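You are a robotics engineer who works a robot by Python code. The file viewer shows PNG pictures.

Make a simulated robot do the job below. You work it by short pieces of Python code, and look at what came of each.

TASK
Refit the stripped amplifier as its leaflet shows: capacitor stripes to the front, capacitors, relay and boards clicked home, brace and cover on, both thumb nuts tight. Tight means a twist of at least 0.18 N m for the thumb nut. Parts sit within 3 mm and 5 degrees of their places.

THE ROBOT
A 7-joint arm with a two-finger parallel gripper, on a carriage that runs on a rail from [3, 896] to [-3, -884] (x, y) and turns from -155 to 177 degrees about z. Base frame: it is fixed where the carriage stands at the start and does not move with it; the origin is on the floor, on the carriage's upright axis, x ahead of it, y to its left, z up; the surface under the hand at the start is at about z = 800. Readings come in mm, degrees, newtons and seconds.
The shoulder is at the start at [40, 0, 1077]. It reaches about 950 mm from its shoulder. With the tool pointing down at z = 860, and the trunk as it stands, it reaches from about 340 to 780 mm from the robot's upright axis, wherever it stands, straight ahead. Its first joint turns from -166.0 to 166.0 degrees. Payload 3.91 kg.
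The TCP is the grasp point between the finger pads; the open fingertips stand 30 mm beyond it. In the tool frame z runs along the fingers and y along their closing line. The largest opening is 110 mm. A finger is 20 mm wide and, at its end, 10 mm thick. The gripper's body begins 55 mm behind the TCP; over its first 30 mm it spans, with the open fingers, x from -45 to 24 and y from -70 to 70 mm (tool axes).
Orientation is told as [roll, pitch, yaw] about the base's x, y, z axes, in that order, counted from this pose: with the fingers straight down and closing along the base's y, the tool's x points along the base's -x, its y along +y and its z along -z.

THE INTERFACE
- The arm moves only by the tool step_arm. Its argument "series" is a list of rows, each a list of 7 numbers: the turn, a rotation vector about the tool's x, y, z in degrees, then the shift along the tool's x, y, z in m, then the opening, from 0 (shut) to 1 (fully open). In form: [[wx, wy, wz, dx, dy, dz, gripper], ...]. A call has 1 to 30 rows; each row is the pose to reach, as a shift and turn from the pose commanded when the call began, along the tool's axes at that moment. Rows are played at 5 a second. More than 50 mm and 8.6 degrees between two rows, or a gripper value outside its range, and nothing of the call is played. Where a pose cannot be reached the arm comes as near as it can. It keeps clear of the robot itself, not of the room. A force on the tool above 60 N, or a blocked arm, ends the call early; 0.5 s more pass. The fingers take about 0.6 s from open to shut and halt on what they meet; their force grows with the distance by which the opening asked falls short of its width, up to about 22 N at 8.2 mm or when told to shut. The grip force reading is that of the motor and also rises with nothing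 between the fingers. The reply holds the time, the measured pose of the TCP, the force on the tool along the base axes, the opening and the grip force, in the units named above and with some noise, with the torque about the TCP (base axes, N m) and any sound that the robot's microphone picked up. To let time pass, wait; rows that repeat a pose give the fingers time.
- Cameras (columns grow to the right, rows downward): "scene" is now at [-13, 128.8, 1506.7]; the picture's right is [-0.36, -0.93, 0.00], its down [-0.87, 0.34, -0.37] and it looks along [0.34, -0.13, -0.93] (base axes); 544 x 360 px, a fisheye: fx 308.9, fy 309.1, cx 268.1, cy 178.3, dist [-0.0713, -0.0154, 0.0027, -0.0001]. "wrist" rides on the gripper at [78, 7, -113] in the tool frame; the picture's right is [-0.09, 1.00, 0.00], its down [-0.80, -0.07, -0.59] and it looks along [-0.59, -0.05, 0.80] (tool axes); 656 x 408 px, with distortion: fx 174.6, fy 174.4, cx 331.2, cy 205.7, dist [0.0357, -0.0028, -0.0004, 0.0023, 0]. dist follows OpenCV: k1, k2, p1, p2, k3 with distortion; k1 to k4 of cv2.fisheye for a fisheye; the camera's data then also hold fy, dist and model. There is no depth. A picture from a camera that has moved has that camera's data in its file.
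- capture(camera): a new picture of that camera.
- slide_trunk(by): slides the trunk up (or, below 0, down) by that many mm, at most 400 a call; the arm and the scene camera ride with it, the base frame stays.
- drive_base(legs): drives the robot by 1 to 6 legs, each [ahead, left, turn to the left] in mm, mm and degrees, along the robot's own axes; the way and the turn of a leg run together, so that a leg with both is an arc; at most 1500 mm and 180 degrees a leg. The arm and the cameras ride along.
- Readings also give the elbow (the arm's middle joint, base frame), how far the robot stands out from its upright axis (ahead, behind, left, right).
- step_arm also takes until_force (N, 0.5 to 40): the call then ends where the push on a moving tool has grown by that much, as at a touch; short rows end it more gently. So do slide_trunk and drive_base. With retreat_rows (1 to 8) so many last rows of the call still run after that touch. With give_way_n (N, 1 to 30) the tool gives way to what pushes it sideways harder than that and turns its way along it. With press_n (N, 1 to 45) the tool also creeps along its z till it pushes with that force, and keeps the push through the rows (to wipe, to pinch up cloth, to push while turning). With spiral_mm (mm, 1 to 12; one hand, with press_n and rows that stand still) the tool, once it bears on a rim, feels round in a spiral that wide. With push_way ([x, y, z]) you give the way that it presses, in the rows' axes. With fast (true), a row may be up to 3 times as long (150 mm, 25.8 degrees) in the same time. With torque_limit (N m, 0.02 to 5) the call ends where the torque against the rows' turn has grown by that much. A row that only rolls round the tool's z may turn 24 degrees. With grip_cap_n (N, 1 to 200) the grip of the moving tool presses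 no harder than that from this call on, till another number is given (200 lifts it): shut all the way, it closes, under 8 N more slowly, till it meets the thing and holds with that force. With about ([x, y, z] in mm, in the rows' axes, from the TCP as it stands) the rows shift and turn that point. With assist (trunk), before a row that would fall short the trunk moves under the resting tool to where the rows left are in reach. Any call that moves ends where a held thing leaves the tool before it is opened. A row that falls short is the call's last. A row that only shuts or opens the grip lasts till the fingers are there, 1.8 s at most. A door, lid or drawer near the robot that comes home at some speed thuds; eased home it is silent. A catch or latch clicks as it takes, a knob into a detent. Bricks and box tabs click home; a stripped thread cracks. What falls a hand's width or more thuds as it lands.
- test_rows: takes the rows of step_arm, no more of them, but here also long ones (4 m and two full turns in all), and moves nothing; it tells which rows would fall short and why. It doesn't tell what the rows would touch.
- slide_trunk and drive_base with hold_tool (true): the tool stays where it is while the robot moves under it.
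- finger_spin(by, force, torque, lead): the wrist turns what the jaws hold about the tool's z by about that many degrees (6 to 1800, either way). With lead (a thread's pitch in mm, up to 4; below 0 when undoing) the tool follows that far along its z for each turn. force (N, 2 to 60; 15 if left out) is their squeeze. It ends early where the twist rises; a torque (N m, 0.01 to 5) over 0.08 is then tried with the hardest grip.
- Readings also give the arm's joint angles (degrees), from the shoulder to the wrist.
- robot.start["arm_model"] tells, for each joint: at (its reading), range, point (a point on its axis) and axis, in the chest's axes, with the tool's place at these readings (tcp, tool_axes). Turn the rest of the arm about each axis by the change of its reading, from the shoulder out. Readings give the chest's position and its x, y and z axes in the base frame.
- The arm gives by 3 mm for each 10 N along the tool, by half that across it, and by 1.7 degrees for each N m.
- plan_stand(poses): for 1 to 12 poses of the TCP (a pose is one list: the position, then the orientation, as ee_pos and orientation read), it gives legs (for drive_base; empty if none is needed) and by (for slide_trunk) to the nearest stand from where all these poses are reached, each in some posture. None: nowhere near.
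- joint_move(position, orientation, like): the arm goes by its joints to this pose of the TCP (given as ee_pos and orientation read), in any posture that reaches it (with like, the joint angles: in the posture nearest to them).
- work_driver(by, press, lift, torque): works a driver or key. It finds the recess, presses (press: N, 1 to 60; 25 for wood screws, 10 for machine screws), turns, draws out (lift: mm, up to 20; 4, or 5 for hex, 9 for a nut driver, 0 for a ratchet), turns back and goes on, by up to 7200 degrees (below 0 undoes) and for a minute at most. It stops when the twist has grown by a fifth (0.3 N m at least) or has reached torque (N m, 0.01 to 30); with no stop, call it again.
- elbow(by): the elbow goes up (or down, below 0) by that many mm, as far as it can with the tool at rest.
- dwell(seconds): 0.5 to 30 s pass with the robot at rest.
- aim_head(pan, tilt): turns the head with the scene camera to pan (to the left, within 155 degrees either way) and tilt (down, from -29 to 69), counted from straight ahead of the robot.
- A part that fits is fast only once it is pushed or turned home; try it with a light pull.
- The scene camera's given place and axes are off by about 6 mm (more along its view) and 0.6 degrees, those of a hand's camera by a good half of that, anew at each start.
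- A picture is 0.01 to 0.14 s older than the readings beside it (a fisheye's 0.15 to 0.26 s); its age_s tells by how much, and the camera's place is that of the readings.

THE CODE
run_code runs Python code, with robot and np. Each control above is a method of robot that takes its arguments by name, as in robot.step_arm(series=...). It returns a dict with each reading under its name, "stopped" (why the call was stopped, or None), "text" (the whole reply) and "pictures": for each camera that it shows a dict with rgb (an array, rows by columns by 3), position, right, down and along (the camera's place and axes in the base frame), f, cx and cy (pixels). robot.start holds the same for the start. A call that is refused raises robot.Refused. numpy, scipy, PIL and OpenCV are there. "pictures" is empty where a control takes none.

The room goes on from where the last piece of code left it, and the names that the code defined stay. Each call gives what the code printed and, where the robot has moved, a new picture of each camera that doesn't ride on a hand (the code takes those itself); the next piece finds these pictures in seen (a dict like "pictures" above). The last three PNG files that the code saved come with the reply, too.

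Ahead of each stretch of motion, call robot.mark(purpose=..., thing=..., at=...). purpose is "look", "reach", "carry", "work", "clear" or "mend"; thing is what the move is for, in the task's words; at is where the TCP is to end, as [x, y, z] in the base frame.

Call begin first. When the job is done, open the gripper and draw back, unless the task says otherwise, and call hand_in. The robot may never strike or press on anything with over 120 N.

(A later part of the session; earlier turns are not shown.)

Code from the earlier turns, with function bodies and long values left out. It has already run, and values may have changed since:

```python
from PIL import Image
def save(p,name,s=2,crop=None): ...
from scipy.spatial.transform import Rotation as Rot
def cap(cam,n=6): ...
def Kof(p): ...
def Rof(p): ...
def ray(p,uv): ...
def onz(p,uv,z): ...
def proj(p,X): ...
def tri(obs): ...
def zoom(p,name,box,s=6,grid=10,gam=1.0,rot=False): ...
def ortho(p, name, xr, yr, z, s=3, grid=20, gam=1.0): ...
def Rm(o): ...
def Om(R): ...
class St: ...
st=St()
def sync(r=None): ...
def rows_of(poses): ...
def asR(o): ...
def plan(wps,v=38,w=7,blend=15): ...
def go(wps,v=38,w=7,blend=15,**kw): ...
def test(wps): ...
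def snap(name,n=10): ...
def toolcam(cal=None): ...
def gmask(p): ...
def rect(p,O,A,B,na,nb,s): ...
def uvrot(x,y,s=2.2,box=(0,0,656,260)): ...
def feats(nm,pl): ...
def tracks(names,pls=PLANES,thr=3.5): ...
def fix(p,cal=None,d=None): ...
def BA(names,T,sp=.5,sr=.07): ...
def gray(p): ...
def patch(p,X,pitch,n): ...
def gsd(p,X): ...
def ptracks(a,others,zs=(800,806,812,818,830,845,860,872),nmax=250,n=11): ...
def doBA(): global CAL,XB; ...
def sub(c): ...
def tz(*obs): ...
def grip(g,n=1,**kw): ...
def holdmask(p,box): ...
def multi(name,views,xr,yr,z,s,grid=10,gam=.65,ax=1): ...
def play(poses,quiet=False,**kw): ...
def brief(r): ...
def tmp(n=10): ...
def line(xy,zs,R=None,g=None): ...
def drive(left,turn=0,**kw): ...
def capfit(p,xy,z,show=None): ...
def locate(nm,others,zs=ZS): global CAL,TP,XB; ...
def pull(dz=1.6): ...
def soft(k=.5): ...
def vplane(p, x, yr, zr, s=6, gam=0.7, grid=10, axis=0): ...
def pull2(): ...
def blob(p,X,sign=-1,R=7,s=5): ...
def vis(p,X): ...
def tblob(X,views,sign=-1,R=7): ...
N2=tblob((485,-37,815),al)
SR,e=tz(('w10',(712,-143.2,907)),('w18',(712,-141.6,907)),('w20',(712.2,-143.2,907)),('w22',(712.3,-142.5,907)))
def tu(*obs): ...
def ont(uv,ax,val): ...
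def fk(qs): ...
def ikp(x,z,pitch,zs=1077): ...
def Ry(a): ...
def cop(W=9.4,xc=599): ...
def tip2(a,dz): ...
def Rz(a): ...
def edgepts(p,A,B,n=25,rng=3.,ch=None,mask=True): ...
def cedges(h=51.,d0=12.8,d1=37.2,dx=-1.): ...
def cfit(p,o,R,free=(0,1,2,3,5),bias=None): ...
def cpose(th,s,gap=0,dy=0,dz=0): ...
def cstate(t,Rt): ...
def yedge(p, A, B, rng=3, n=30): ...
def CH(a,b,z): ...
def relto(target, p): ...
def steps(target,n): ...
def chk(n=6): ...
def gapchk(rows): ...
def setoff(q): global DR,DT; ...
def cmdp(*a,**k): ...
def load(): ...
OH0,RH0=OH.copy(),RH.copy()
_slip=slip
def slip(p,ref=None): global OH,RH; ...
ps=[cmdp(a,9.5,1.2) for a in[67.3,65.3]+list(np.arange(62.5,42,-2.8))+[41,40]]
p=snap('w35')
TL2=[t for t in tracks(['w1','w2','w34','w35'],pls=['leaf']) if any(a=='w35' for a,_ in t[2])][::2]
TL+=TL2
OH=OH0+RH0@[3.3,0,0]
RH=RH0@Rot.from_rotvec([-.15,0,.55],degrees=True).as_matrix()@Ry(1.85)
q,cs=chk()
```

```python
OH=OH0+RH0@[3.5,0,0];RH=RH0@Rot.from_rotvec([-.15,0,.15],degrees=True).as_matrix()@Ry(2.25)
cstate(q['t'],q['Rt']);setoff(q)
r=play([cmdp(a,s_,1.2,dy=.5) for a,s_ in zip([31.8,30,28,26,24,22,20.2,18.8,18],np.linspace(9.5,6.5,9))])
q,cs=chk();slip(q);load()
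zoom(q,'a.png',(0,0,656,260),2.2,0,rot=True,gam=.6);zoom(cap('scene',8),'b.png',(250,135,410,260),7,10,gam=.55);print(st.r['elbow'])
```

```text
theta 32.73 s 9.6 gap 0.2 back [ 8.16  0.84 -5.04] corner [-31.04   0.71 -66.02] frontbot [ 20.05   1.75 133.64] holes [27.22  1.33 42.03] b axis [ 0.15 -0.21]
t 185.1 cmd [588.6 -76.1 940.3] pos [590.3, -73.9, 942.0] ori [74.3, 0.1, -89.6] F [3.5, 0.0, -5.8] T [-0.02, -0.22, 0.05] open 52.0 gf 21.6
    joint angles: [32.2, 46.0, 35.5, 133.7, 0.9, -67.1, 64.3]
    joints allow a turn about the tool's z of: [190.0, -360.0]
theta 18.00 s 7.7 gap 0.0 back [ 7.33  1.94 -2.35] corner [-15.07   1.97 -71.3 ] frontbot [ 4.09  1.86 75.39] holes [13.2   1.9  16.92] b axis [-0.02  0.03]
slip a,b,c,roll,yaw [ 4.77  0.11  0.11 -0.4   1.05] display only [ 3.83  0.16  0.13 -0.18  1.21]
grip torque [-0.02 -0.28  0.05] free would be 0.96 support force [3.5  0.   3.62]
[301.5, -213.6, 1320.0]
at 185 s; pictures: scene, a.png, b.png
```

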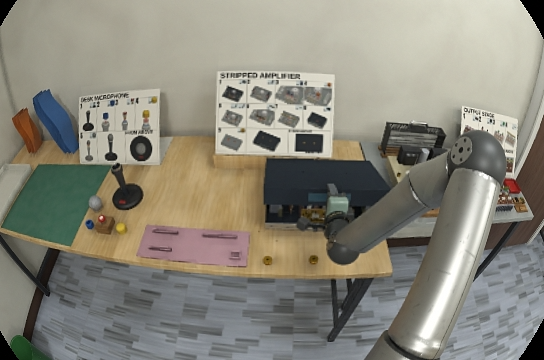

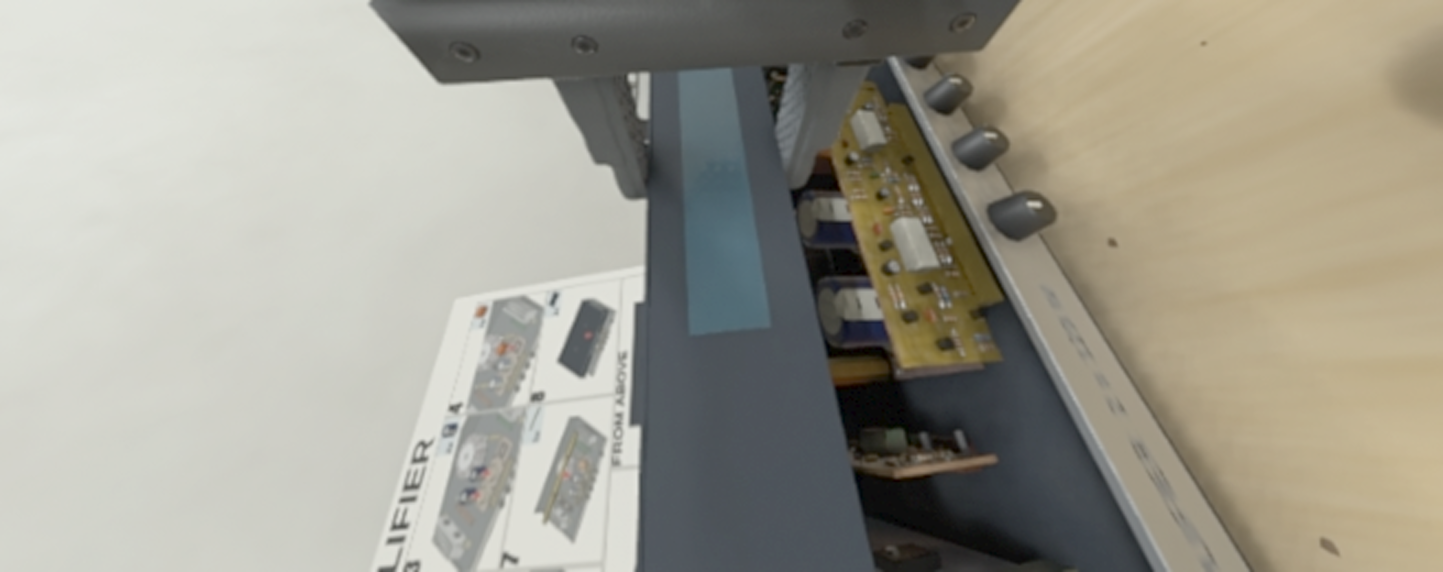

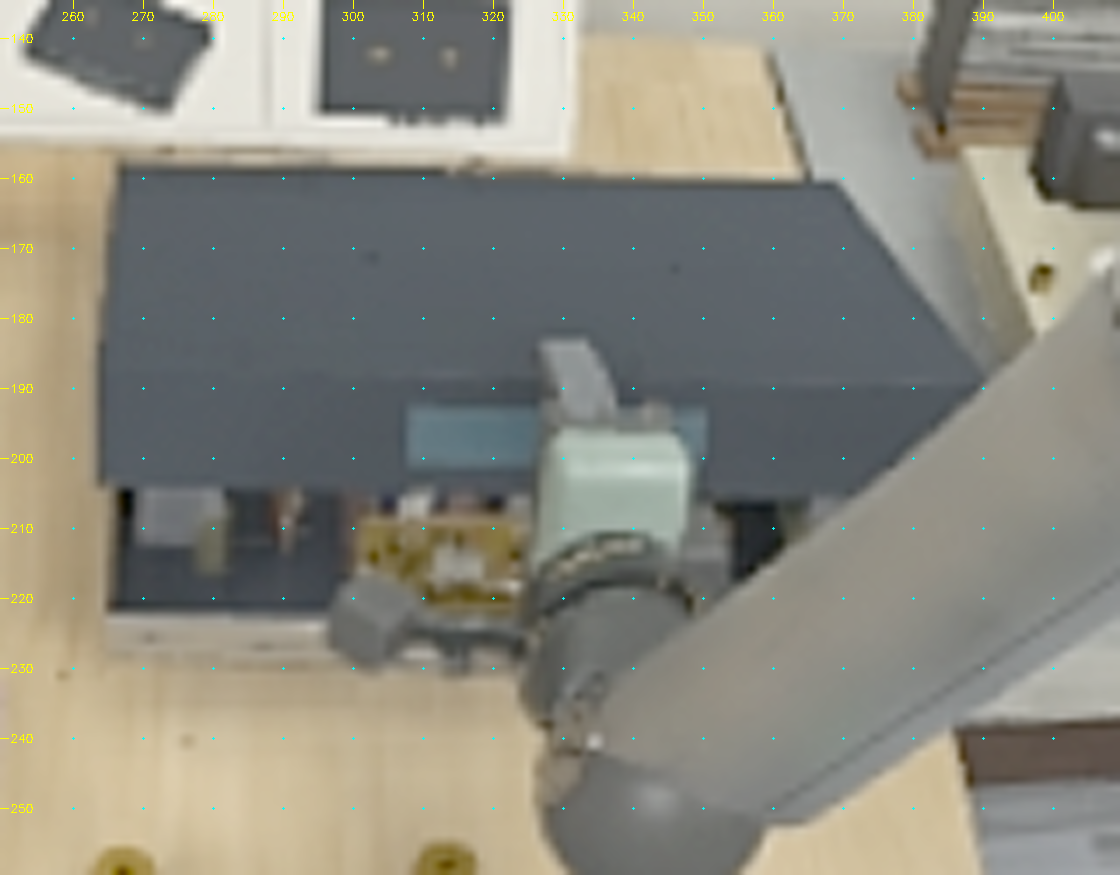

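```python
OH=OH0+RH0@[4.9,0,0];RH=RH0@Rot.from_rotvec([-.2,0,.1],degrees=True).as_matrix()@Ry(2.3)
cstate(q['t'],q['Rt']);setoff(q)
r=play([cmdp(a,s_,2.,dy=.5) for a,s_ in zip([17.5,16,14.3,12.7,11.3,10.3,9.8],np.linspace(8.5,1.5,7))])
q,cs=chk();slip(q);load()
zoom(q,'a.png',(0,0,656,260),2.2,0,rot=True,gam=.6);zoom(cap('scene',8),'b.png',(250,135,410,260),7,10,gam=.55);print(st.r['elbow'])
```

```text
theta 18.05 s 9.1 gap -0.1 back [ 8.61  1.72 -2.93] corner [-13.85   1.69 -71.86] frontbot [ 5.39  1.82 75.02] holes [14.51  1.78 16.44] b axis [ 0.02 -0.04]
t 187.0 cmd [576.3 -77.6 908.3] pos [577.7, -76.1, 909.4] ori [82.2, 0.2, -89.6] F [1.7, -0.9, -5.8] T [-0.25, -0.16, 0.01] open 52.0 gf 21.8
    joint angles: [30.8, 55.8, 31.6, 133.6, -7.6, -82.7, 63.8]
    joints allow a turn about the tool's z of: [180.0, -360.0]
theta 10.23 s 1.3 gap -0.1 back [ 1.27 -0.81 -0.33] corner [-11.61  -0.8  -71.68] frontbot [-3.53 -0.9  44.26] holes [ 3.17 -0.86  3.16] b axis [-0.02  0.01]
slip a,b,c,roll,yaw [ 5.01  0.12  0.09 -0.46  1.17] display only [ 4.16  0.19  0.13 -0.25  1.5 ]
grip torque [-0.25 -0.23  0.02] free would be 0.98 support force [ 1.7  -0.9   3.62]
[335.1, -230.3, 1263.7]
at 187 s; pictures: scene, a.png, b.png
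```

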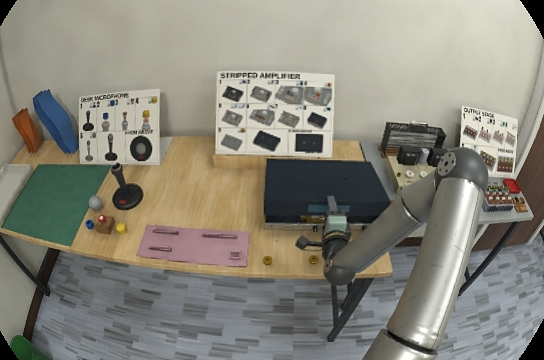

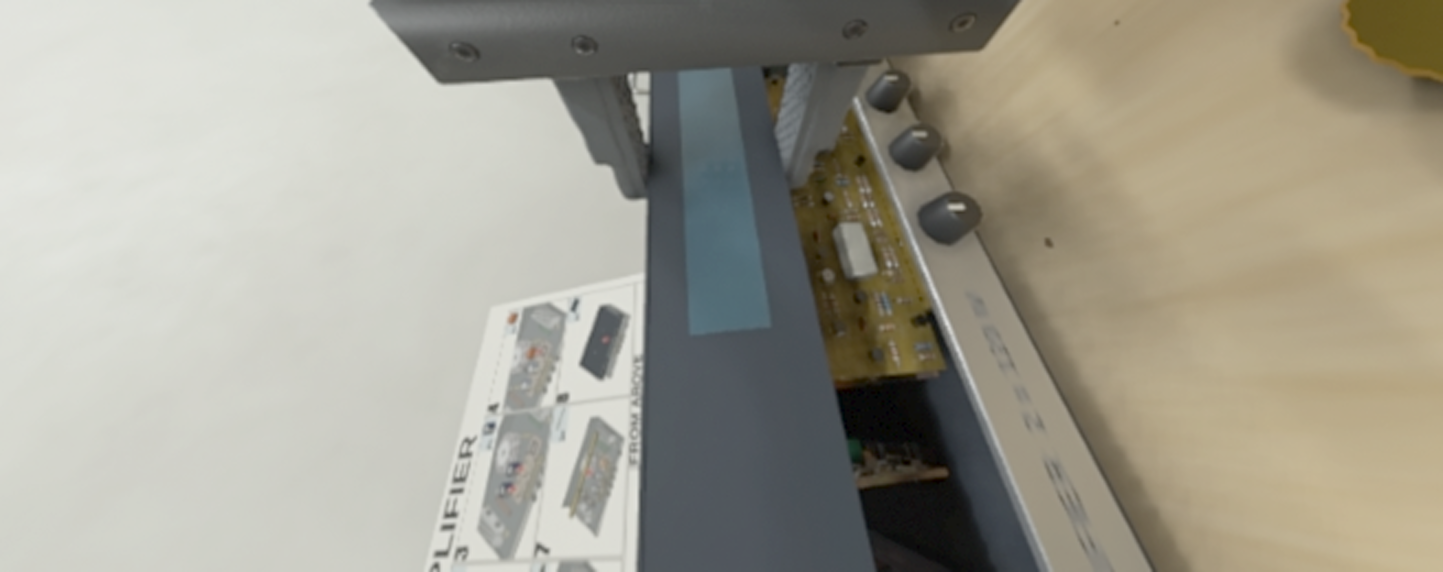

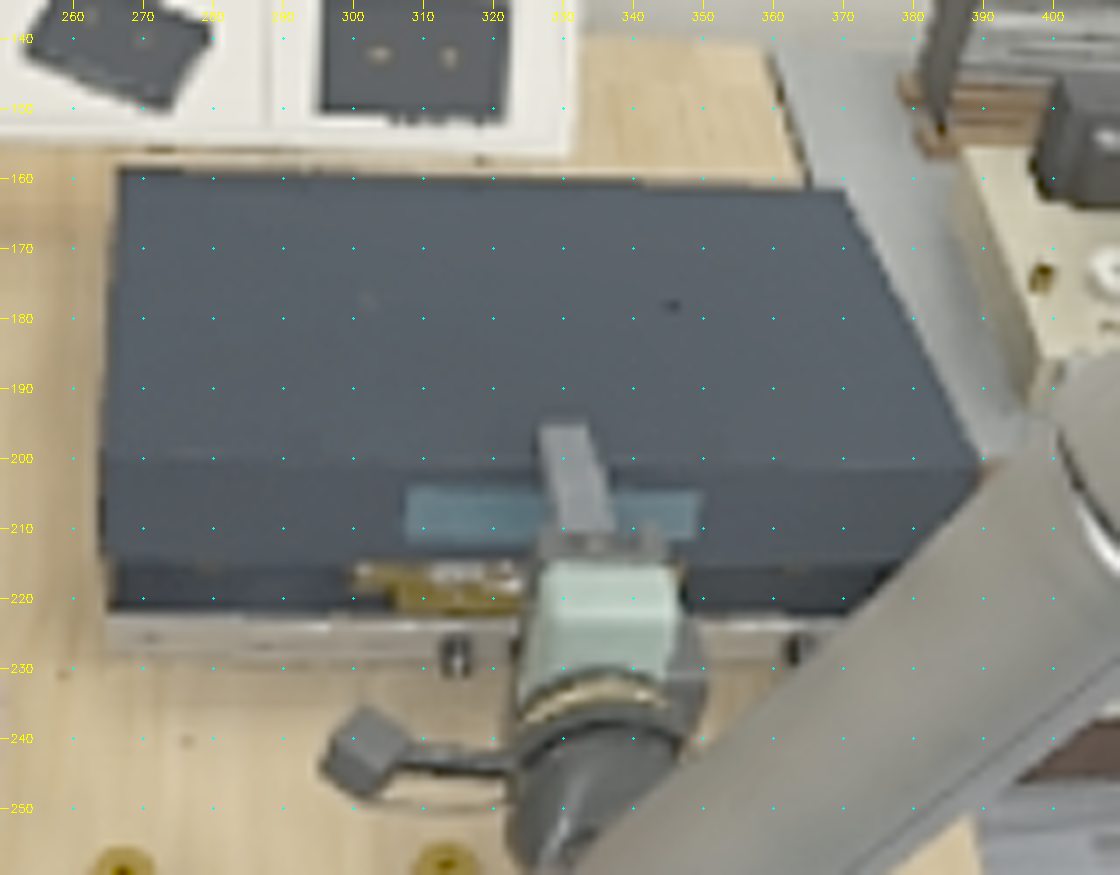

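```python
setoff(q)
r=play([cmdp(a,s_,.8,dy=-.3) for a,s_ in [(9.8,0),(9.2,-.7),(8.6,-.8),(8,-.8),(7.3,-.7),(6.5,-.5)]],until_force=8)
q,cs=chk();slip(q);load()
zoom(q,'a.png',(0,0,656,260),2.2,0,rot=True,gam=.6);zoom(cap('scene',8),'b.png',(250,135,410,280),7,10,gam=.55)
```

```text
t 188.6 cmd [573.7 -77.  892.8] pos [573.8, -75.6, 893.2] ori [85.9, 0.1, -89.6] F [-0.6, 0.1, -5.4] T [-0.29, 0.03, 0.02] open 52.0 gf 22.3
    joint angles: [29.7, 60.7, 29.6, 132.2, -11.4, -89.2, 63.2]
    joints allow a turn about the tool's z of: [180.0, -350.0]
theta 6.48 s -1.4 gap -0.1 back [-1.39 -0.19  0.04] corner [ -9.57  -0.18 -72.  ] frontbot [-5.33  0.04 28.65] holes [-0.62 -0.08 -4.23] b axis [0.05 0.  ]
slip a,b,c,roll,yaw [ 1.5   0.29 -0.02 -0.48 -0.86] display only [ 4.28  0.17  0.11 -0.29  1.26]
grip torque [-0.29 -0.04  0.02] free would be 0.98 support force [-0.6   0.1   4.02]
at 189 s; pictures: scene, a.png, b.png
```

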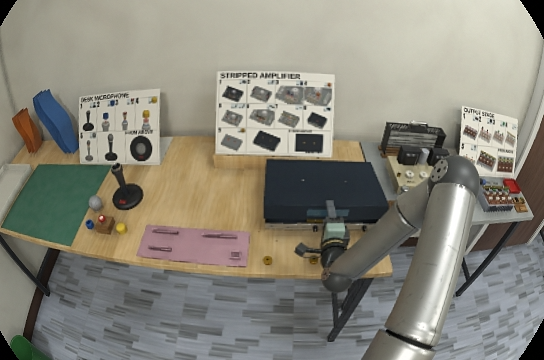

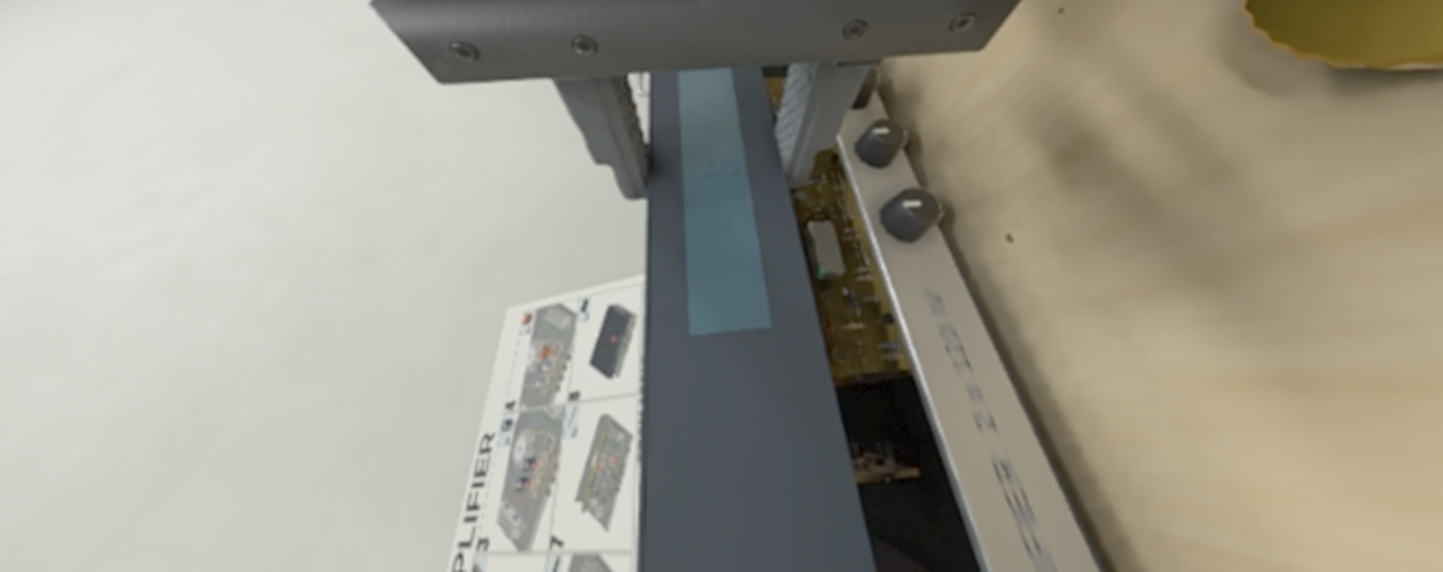

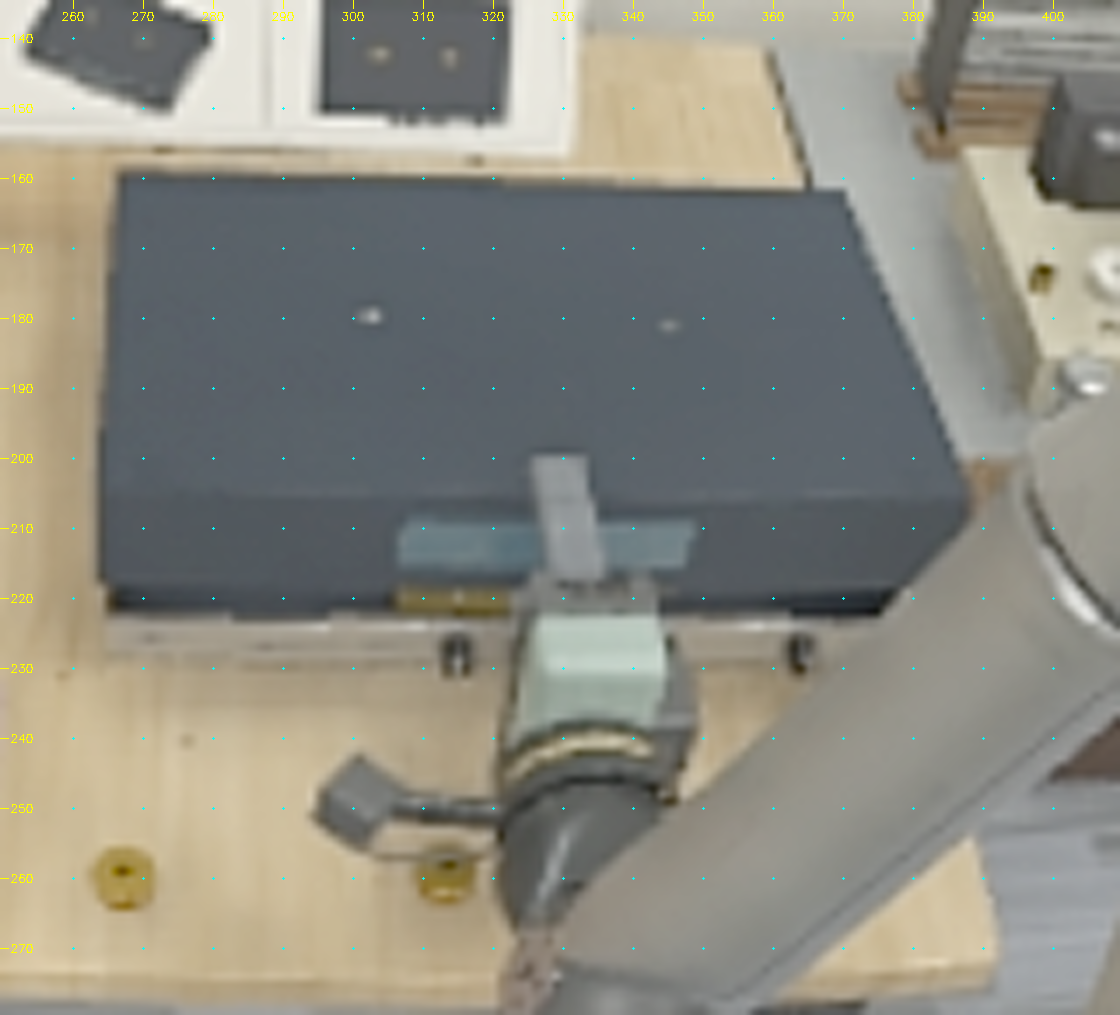

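```python
setoff(q)
r=play([cmdp(a,s_,0,dy=0) for a,s_ in [(6,-1),(5.3,-.6),(4.5,-.3),(3.7,0),(3.1,.2),(2.7,.3)]],until_force=6)
q,cs=chk();load()
zoom(q,'a.png',(0,0,656,260),2.2,0,rot=True,gam=.6);zoom(q,'b.png',(220,90,400,240),6,0,rot=True,gam=.6)
```

```text
t 190.1 cmd [575.6 -77.  875.7] pos [576.8, -74.4, 876.1] ori [89.7, 0.2, -89.6] F [-0.3, 0.3, -4.8] T [-0.28, -0.05, 0.01] open 52.0 gf 21.9
    joint angles: [28.6, 65.7, 27.7, 129.1, -15.1, -94.4, 63.0]
    joints allow a turn about the tool's z of: [170.0, -340.0]
theta 2.68 s 1.3 gap -0.5 back [ 1.29  0.83 -0.52] corner [ -2.1    0.91 -72.94] frontbot [-0.72  0.94 11.94] holes [  1.42   0.85 -12.73] b axis [0.02 0.07]
grip torque [-0.28 -0.11  0.01] free would be 0.97 support force [-0.3   0.3   4.62]
at 190 s; pictures: scene, a.png, b.png
```

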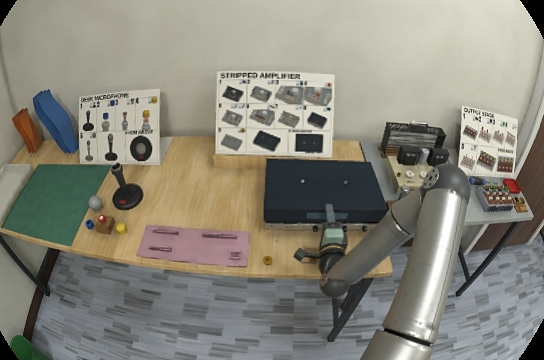

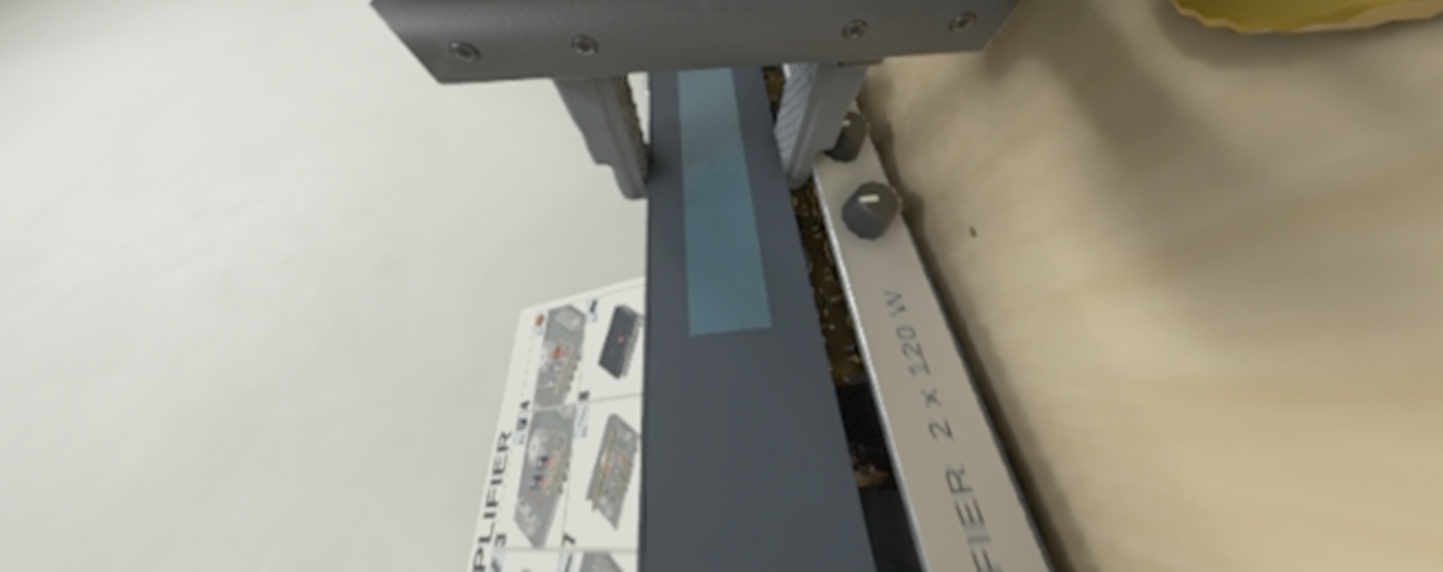

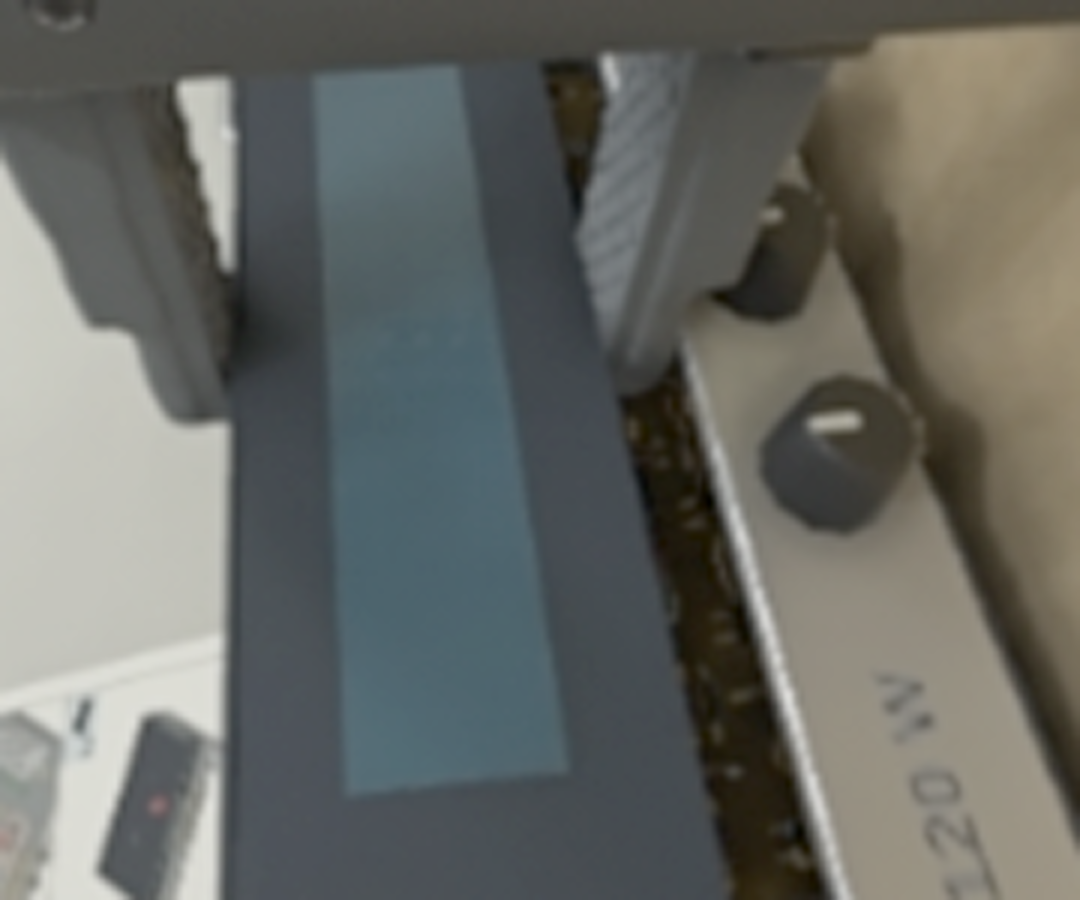

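```python
robot.mark(purpose="clear", thing="cover", at=[545,-74,882])
p0=st.p.copy()
play([(p0+[0,0,2],st.R,58),(p0+[0,0,3],st.R,58),(p0+[0,0,3],st.R,58)])
if st.r['opening']>55:
    r=play([(p0+[-d,0,2.7],st.R,58) for d in(2,5,8,11,14,17,20,24,28)],until_force=14)
q=tmp();zoom(q,'a.png',(0,0,656,260),2.2,0,rot=True,gam=.6);zoom(cap('scene',8),'b.png',(250,135,410,280),7,10,gam=.55)
```

```text
t 190.8 cmd [575.6 -77.  878.7] pos [575.3, -75.3, 877.7] ori [89.7, 0.1, -89.6] F [-0.5, -1.0, -4.5] T [-0.04, 0.07, -0.02] open 58.7 gf 1.7
    joint angles: [28.7, 65.3, 27.9, 129.3, -14.8, -94.0, 62.9]
    joints allow a turn about the tool's z of: [170.0, -340.0]
t 193.4 cmd [547.6 -77.  878.4] pos [548.8, -75.1, 878.7] ori [89.7, 0.1, -89.5] F [1.0, -0.4, 0.6] T [0.0, 0.01, 0.04] open 58.0 gf 0.0
    joint angles: [29.2, 65.6, 27.1, 133.5, -16.0, -98.3, 62.2]
    joints allow a turn about the tool's z of: [170.0, -340.0]
at 193 s; pictures: scene, a.png, b.png
```

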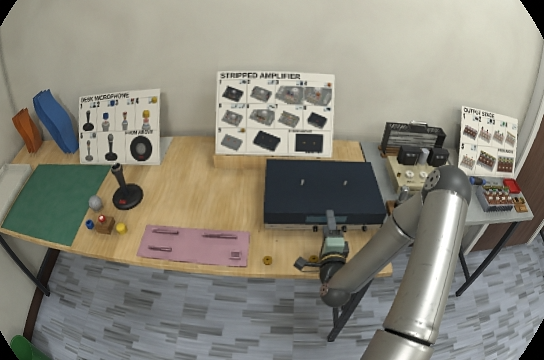

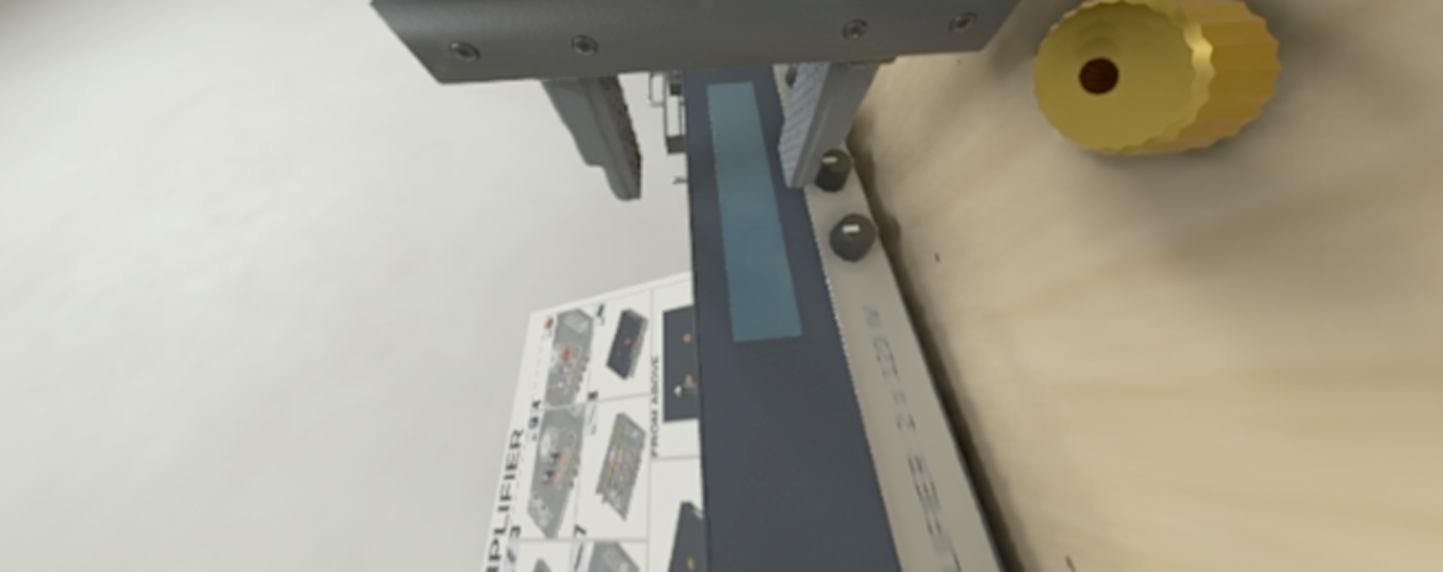

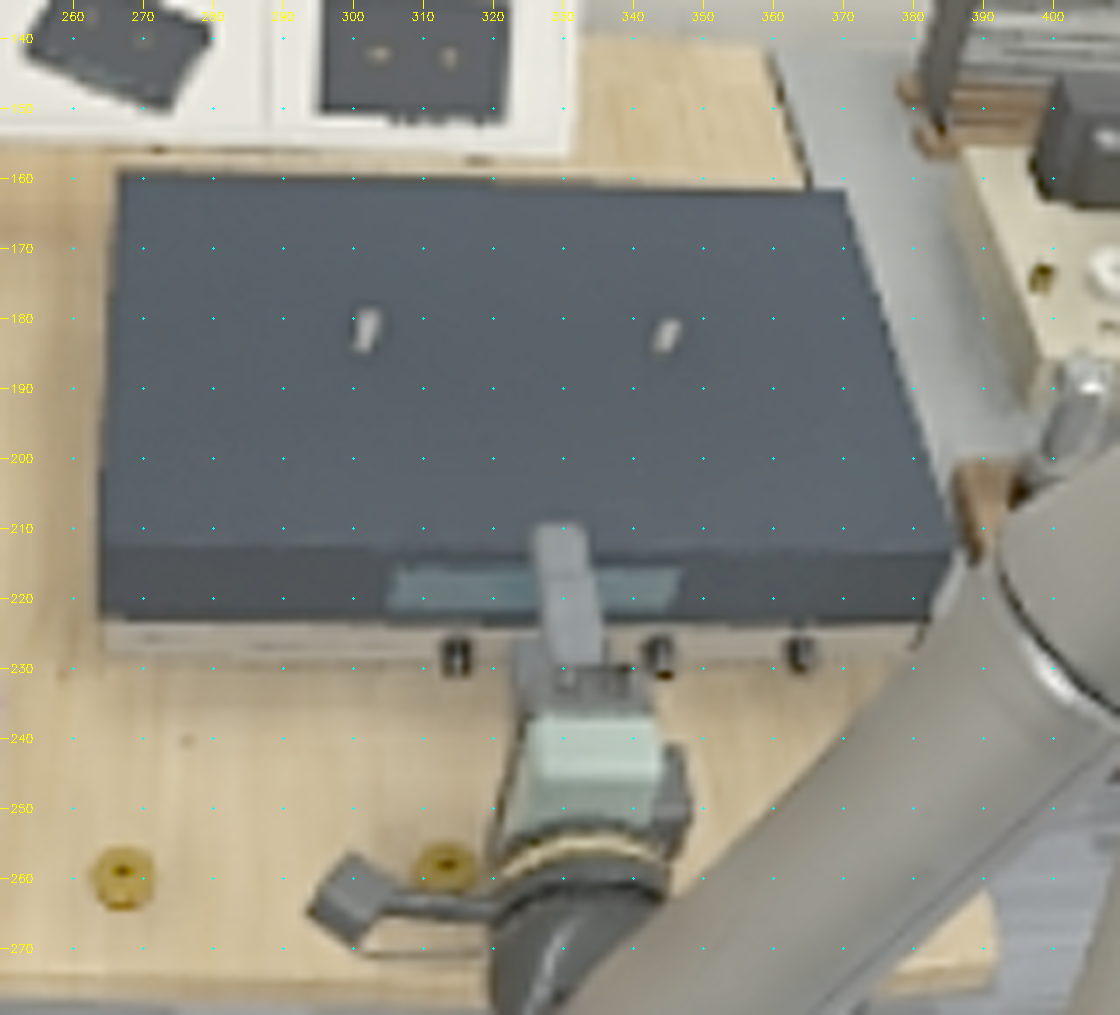

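```python
Image.fromarray(vplane(q,591.5,(-160,45),(800,915),6,.6,10)).save('b.png')
sync()
W_=[([535,-70,905],Ry(28)@st.R,52),([495,-45,905],[0,-14,-25],46),([484.8,-37.3,872],[0,0,0],44)]
rr=test(W_)
if 'every row' in rr['text']:
    robot.mark(purpose="reach", thing="thumb nut", at=[484.8,-37.3,834])
    go(W_,v=28,w=7.5,blend=25)
    p=snap('w36');zoom(p,'a.png',(0,0,656,260),2.2,0,rot=True,gam=.8);print(p['t'],blob(p,N2))
```

```text
every row is in reach
t 197.7 cmd [484.8 -37.3 872. ] pos [484.1, -37.1, 873.4] ori [0.0, 0.1, -0.2] F [0.5, 0.5, 0.0] T [0.01, 0.03, 0.03] open 46.0 gf 0.2
    joint angles: [-8.9, 33.2, -4.6, 118.0, 5.4, 29.0, 0.4]
    joints allow a turn about the tool's z of: [220.0, -230.0]
[484.48 -37.01 872.9 ] [484.64 -36.56 816.88]
at 198 s; pictures: scene, b.png, a.png
```

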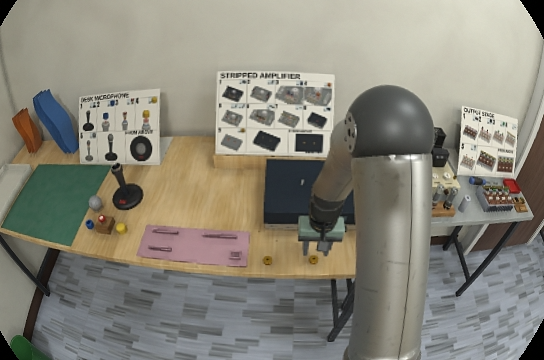

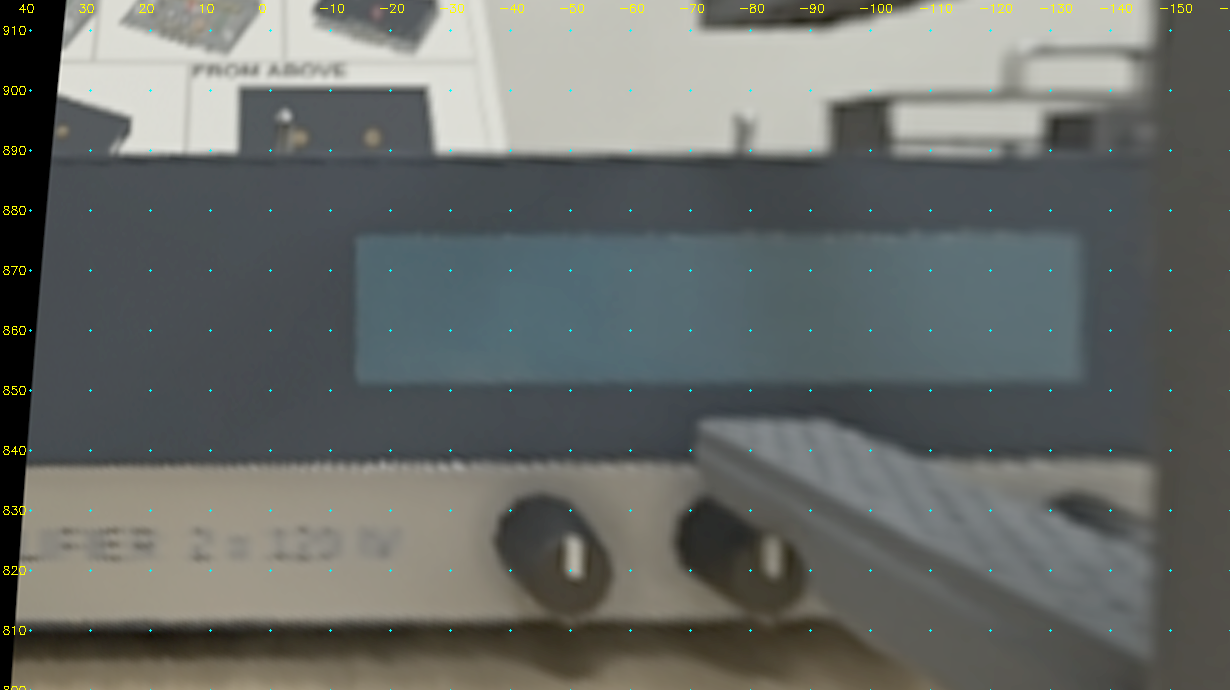

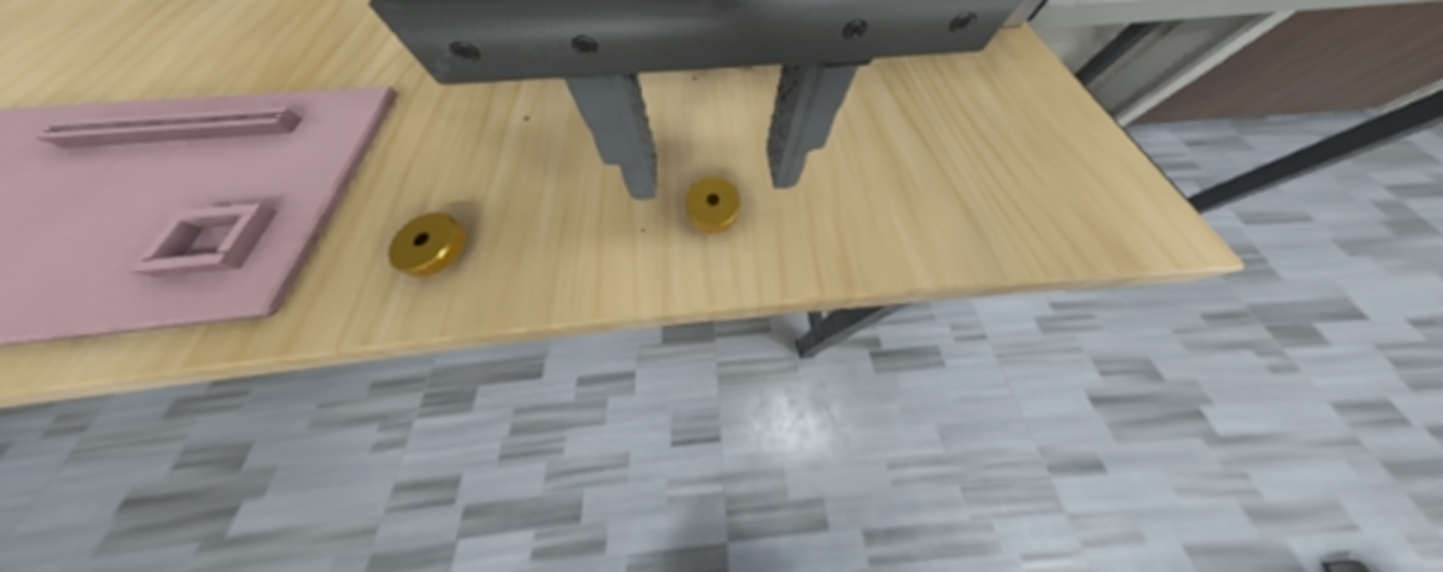

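```python
def picknut(p,N):
    soft(.8);c=blob(p,N)
    assert np.linalg.norm(c[:2]-p['t'][:2])<6
    go([(st.p+np.r_[c[:2],833.5]-p['t'],None,38)],v=22,quiet=True)
    q=tmp(4);c=blob(q,N,R=6);e=np.r_[c[:2],833.5]-q['t'];print('left',e)
    play([(st.p+.8*e*(abs(e)>.4),st.R,0)]*4)
    q=tmp();c=blob(q,np.r_[q['t'][:2],N[2]],R=6);h=q['Rt'].T@(c-q['t']);print('in hand',h,q['t']);return h,q
hn,q=picknut(p,N2);zoom(q,'b.png',(260,130,400,230),7,0,rot=True,gam=.8)
if 23<st.r['opening']<28:
    robot.mark(purpose="carry", thing="thumb nut", at=[713,-142,938])
    soft(.6);Rn=Rm([0,0,110]);t=np.r_[SR[:2],0]-np.r_[(Rn@hn)[:2],0]
    go([([*st.p[:2],915],[0,0,10],None),([540,-62,965],[0,0,40],None),([700,-136,968],[0,0,105],None),([*t[:2],947],Rn,None)],v=34,w=8,blend=25)
    p=snap('w37');zoom(p,'a.png',(0,0,656,260),2.2,0,rot=True,gam=.7);print(p['t'],p['t']+p['Rt']@hn)
    multi('c.png',[p,p,p],(690,735),(-175,-120),[890,905.5,p['t'][2]-hn[2]],8,5,.6)
```

```text
left [-0.41 -1.48  0.95]
t 199.6 cmd [484.1 -37.9 834.5] pos [484.4, -37.0, 833.3] ori [0.0, 0.1, -0.3] F [-0.5, -0.2, 0.4] T [0.01, -0.02, 0.0] open 25.3 gf 21.9
    mean force: [-0.2, -0.12, 0.24]
    joint angles: [-8.1, 38.4, -3.7, 117.6, 6.0, 24.3, -0.1]
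    joints allow a turn about the tool's z of: [220.0, -230.0]
in hand [-0.39  0.07 16.67] [484.92 -37.33 833.55]
t 203.4 cmd [ 713.3 -142.5  947. ] pos [712.9, -143.4, 944.0] ori [0.0, -0.5, 110.2] F [-0.1, -0.1, -0.3] T [-0.02, 0.05, -0.05] open 25.3 gf 21.8
    joint angles: [15.1, 56.5, 19.6, 59.0, -17.1, 67.3, -107.4]
    joints allow a turn about the tool's z of: [310.0, -70.0]
[ 713.19 -144.13  944.05] [ 712.94 -143.65  927.38]
at 203 s; pictures: scene, b.png, a.png, c.png
```

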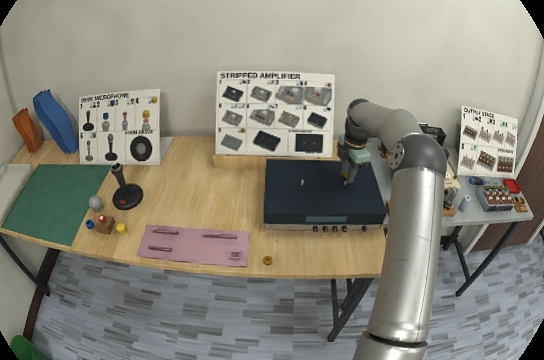

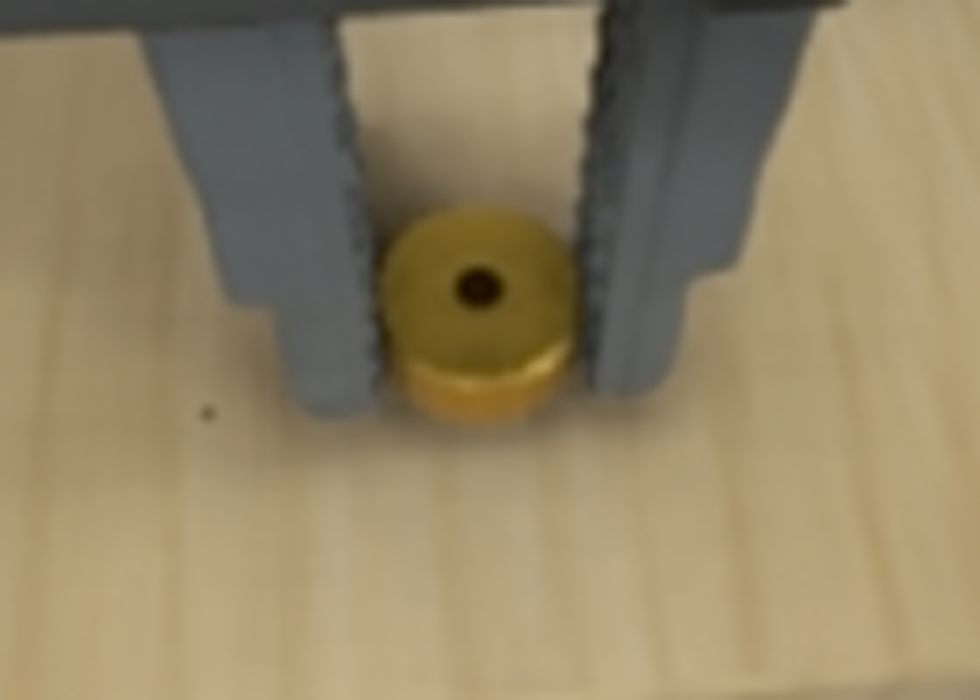

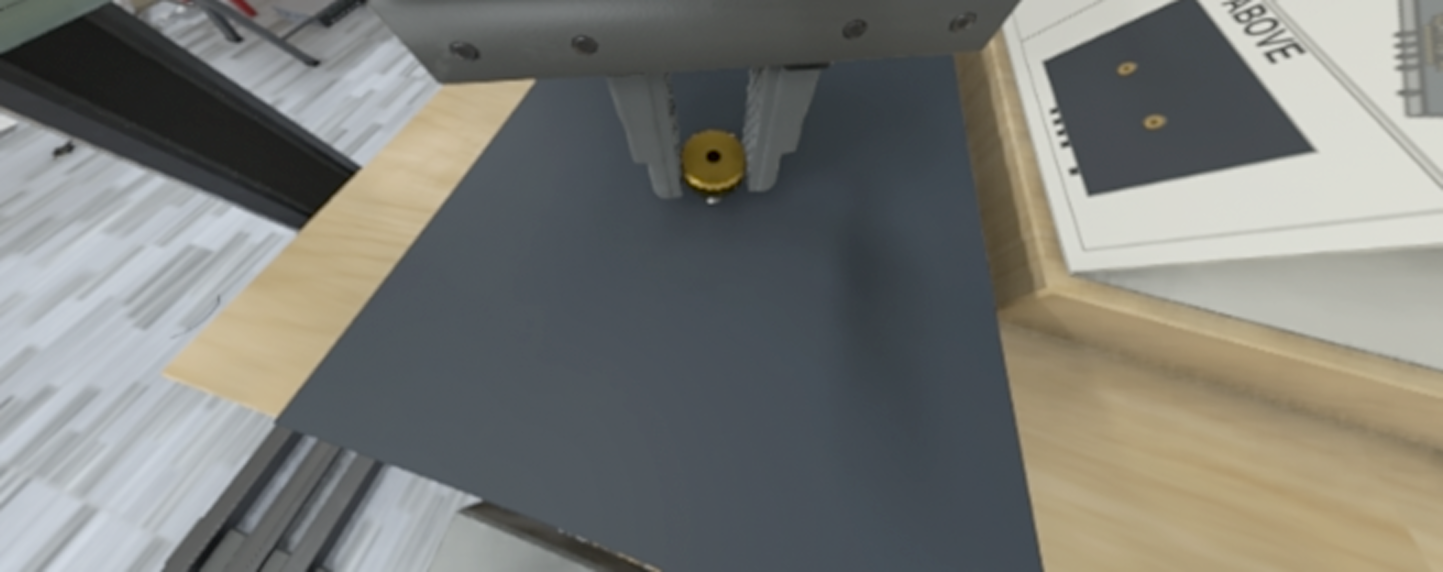

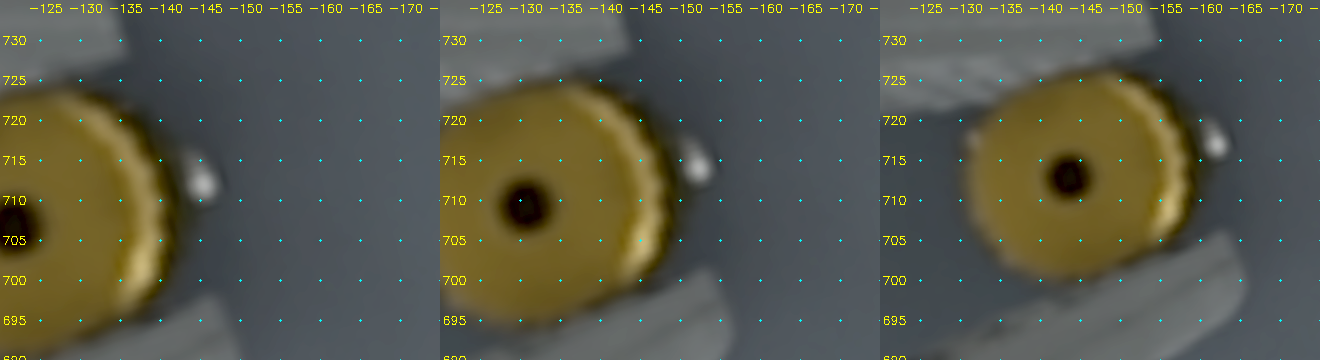

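```python
st.R=Rm([0,0,110.2])@p['Rt'].T@st.R if False else st.R
Rl=Rm([0,0,110.2])@p['Rt'].T@st.R
b=st.p+[-.1,1.2,0]
play([(b+[0,0,-1.5],Rl,0),(b+[0,0,-3],Rl,0)],quiet=True)
q=tmp(3);e=np.r_[SR[:2]+[-.3,0]-(q['t']+q['Rt']@[hn[0],hn[1],33])[:2],0];print(e,q['t'],Om(q['Rt']))
b=st.p+.7*e
r=play([(b+[0,0,-d],Rl,0) for d in(1,3,5,7,9,11,13,15,17,19)],until_force=4)
q=tmp();print(q['t']);zoom(q,'b.png',(260,130,400,230),7,0,rot=True,gam=.7)
```

```text
[-0.59  1.16  0.  ] [ 713.41 -143.48  942.84] [ -0.11   0.43 110.27]
t 205.7 cmd [ 712.8 -140.5  936.9] pos [711.7, -140.0, 936.9] ori [-0.1, 0.4, 110.3] F [-0.4, 0.5, 0.0] T [0.01, -0.01, 0.01] open 25.3 gf 22.1
    joint angles: [14.5, 56.4, 19.1, 60.4, -17.7, 65.6, -106.5]
    joints allow a turn about the tool's z of: [310.0, -80.0]
    stopped in row 6: the force on the tool changed by as much as was asked; the commanded pose now lies on the row's line, as far along as the tool got
[ 712.26 -140.14  937.06]
at 206 s; pictures: scene, b.png
```

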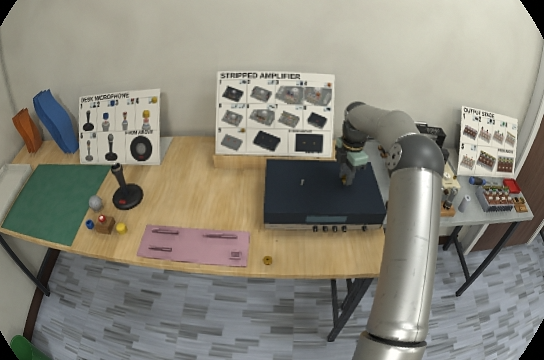

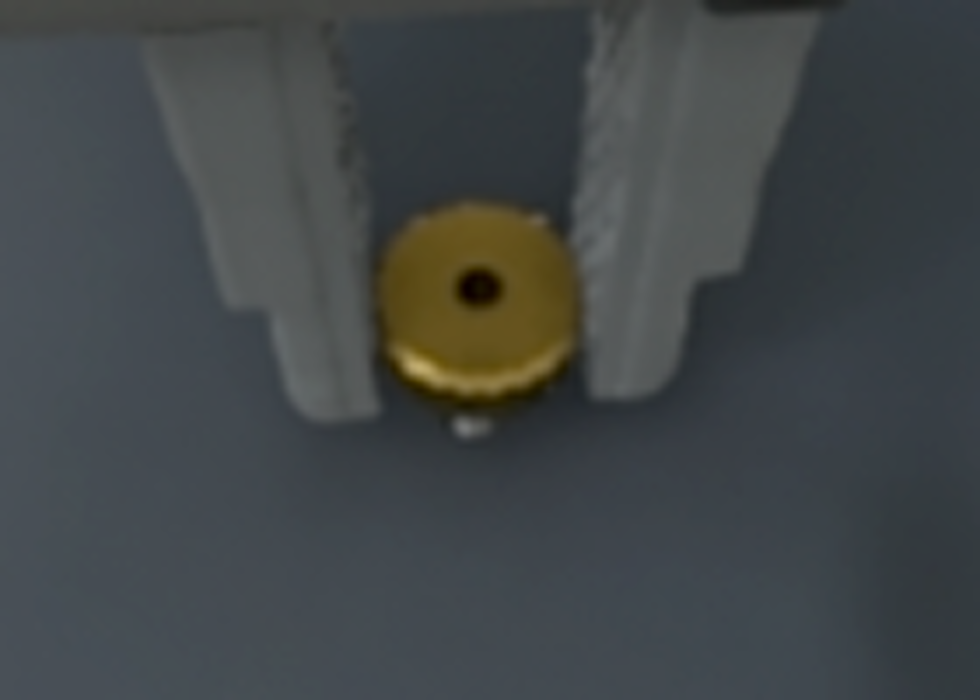

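```python
robot.mark(purpose="work", thing="thumb nut", at=[713,-142,930])
b=st.p.copy();Rl=st.R.copy()
r=play([(b+np.array([.6,-1.3,0])*k,Rl,0) for k in(.4,.8,1,1,1)],press_n=4)
q=tmp();print(q['t'],q['t']+q['Rt']@[hn[0],hn[1],33]);zoom(q,'b.png',(260,130,400,230),7,0,rot=True,gam=.7)
```

```text
t 206.9 cmd [ 713.5 -140.1  937.5] pos [713.5, -140.1, 937.5] ori [-0.2, 0.3, 110.2] F [-1.2, 1.3, 3.1] T [0.02, 0.04, 0.02] open 25.3 gf 21.6
    mean force: [-0.77, 1.29, 3.57]
    joint angles: [14.5, 56.6, 19.1, 60.0, -17.7, 65.7, -106.6]
    joints allow a turn about the tool's z of: [310.0, -80.0]
[ 713.82 -140.2   937.56] [ 713.8  -139.98  904.56]
at 207 s; pictures: scene, b.png
```

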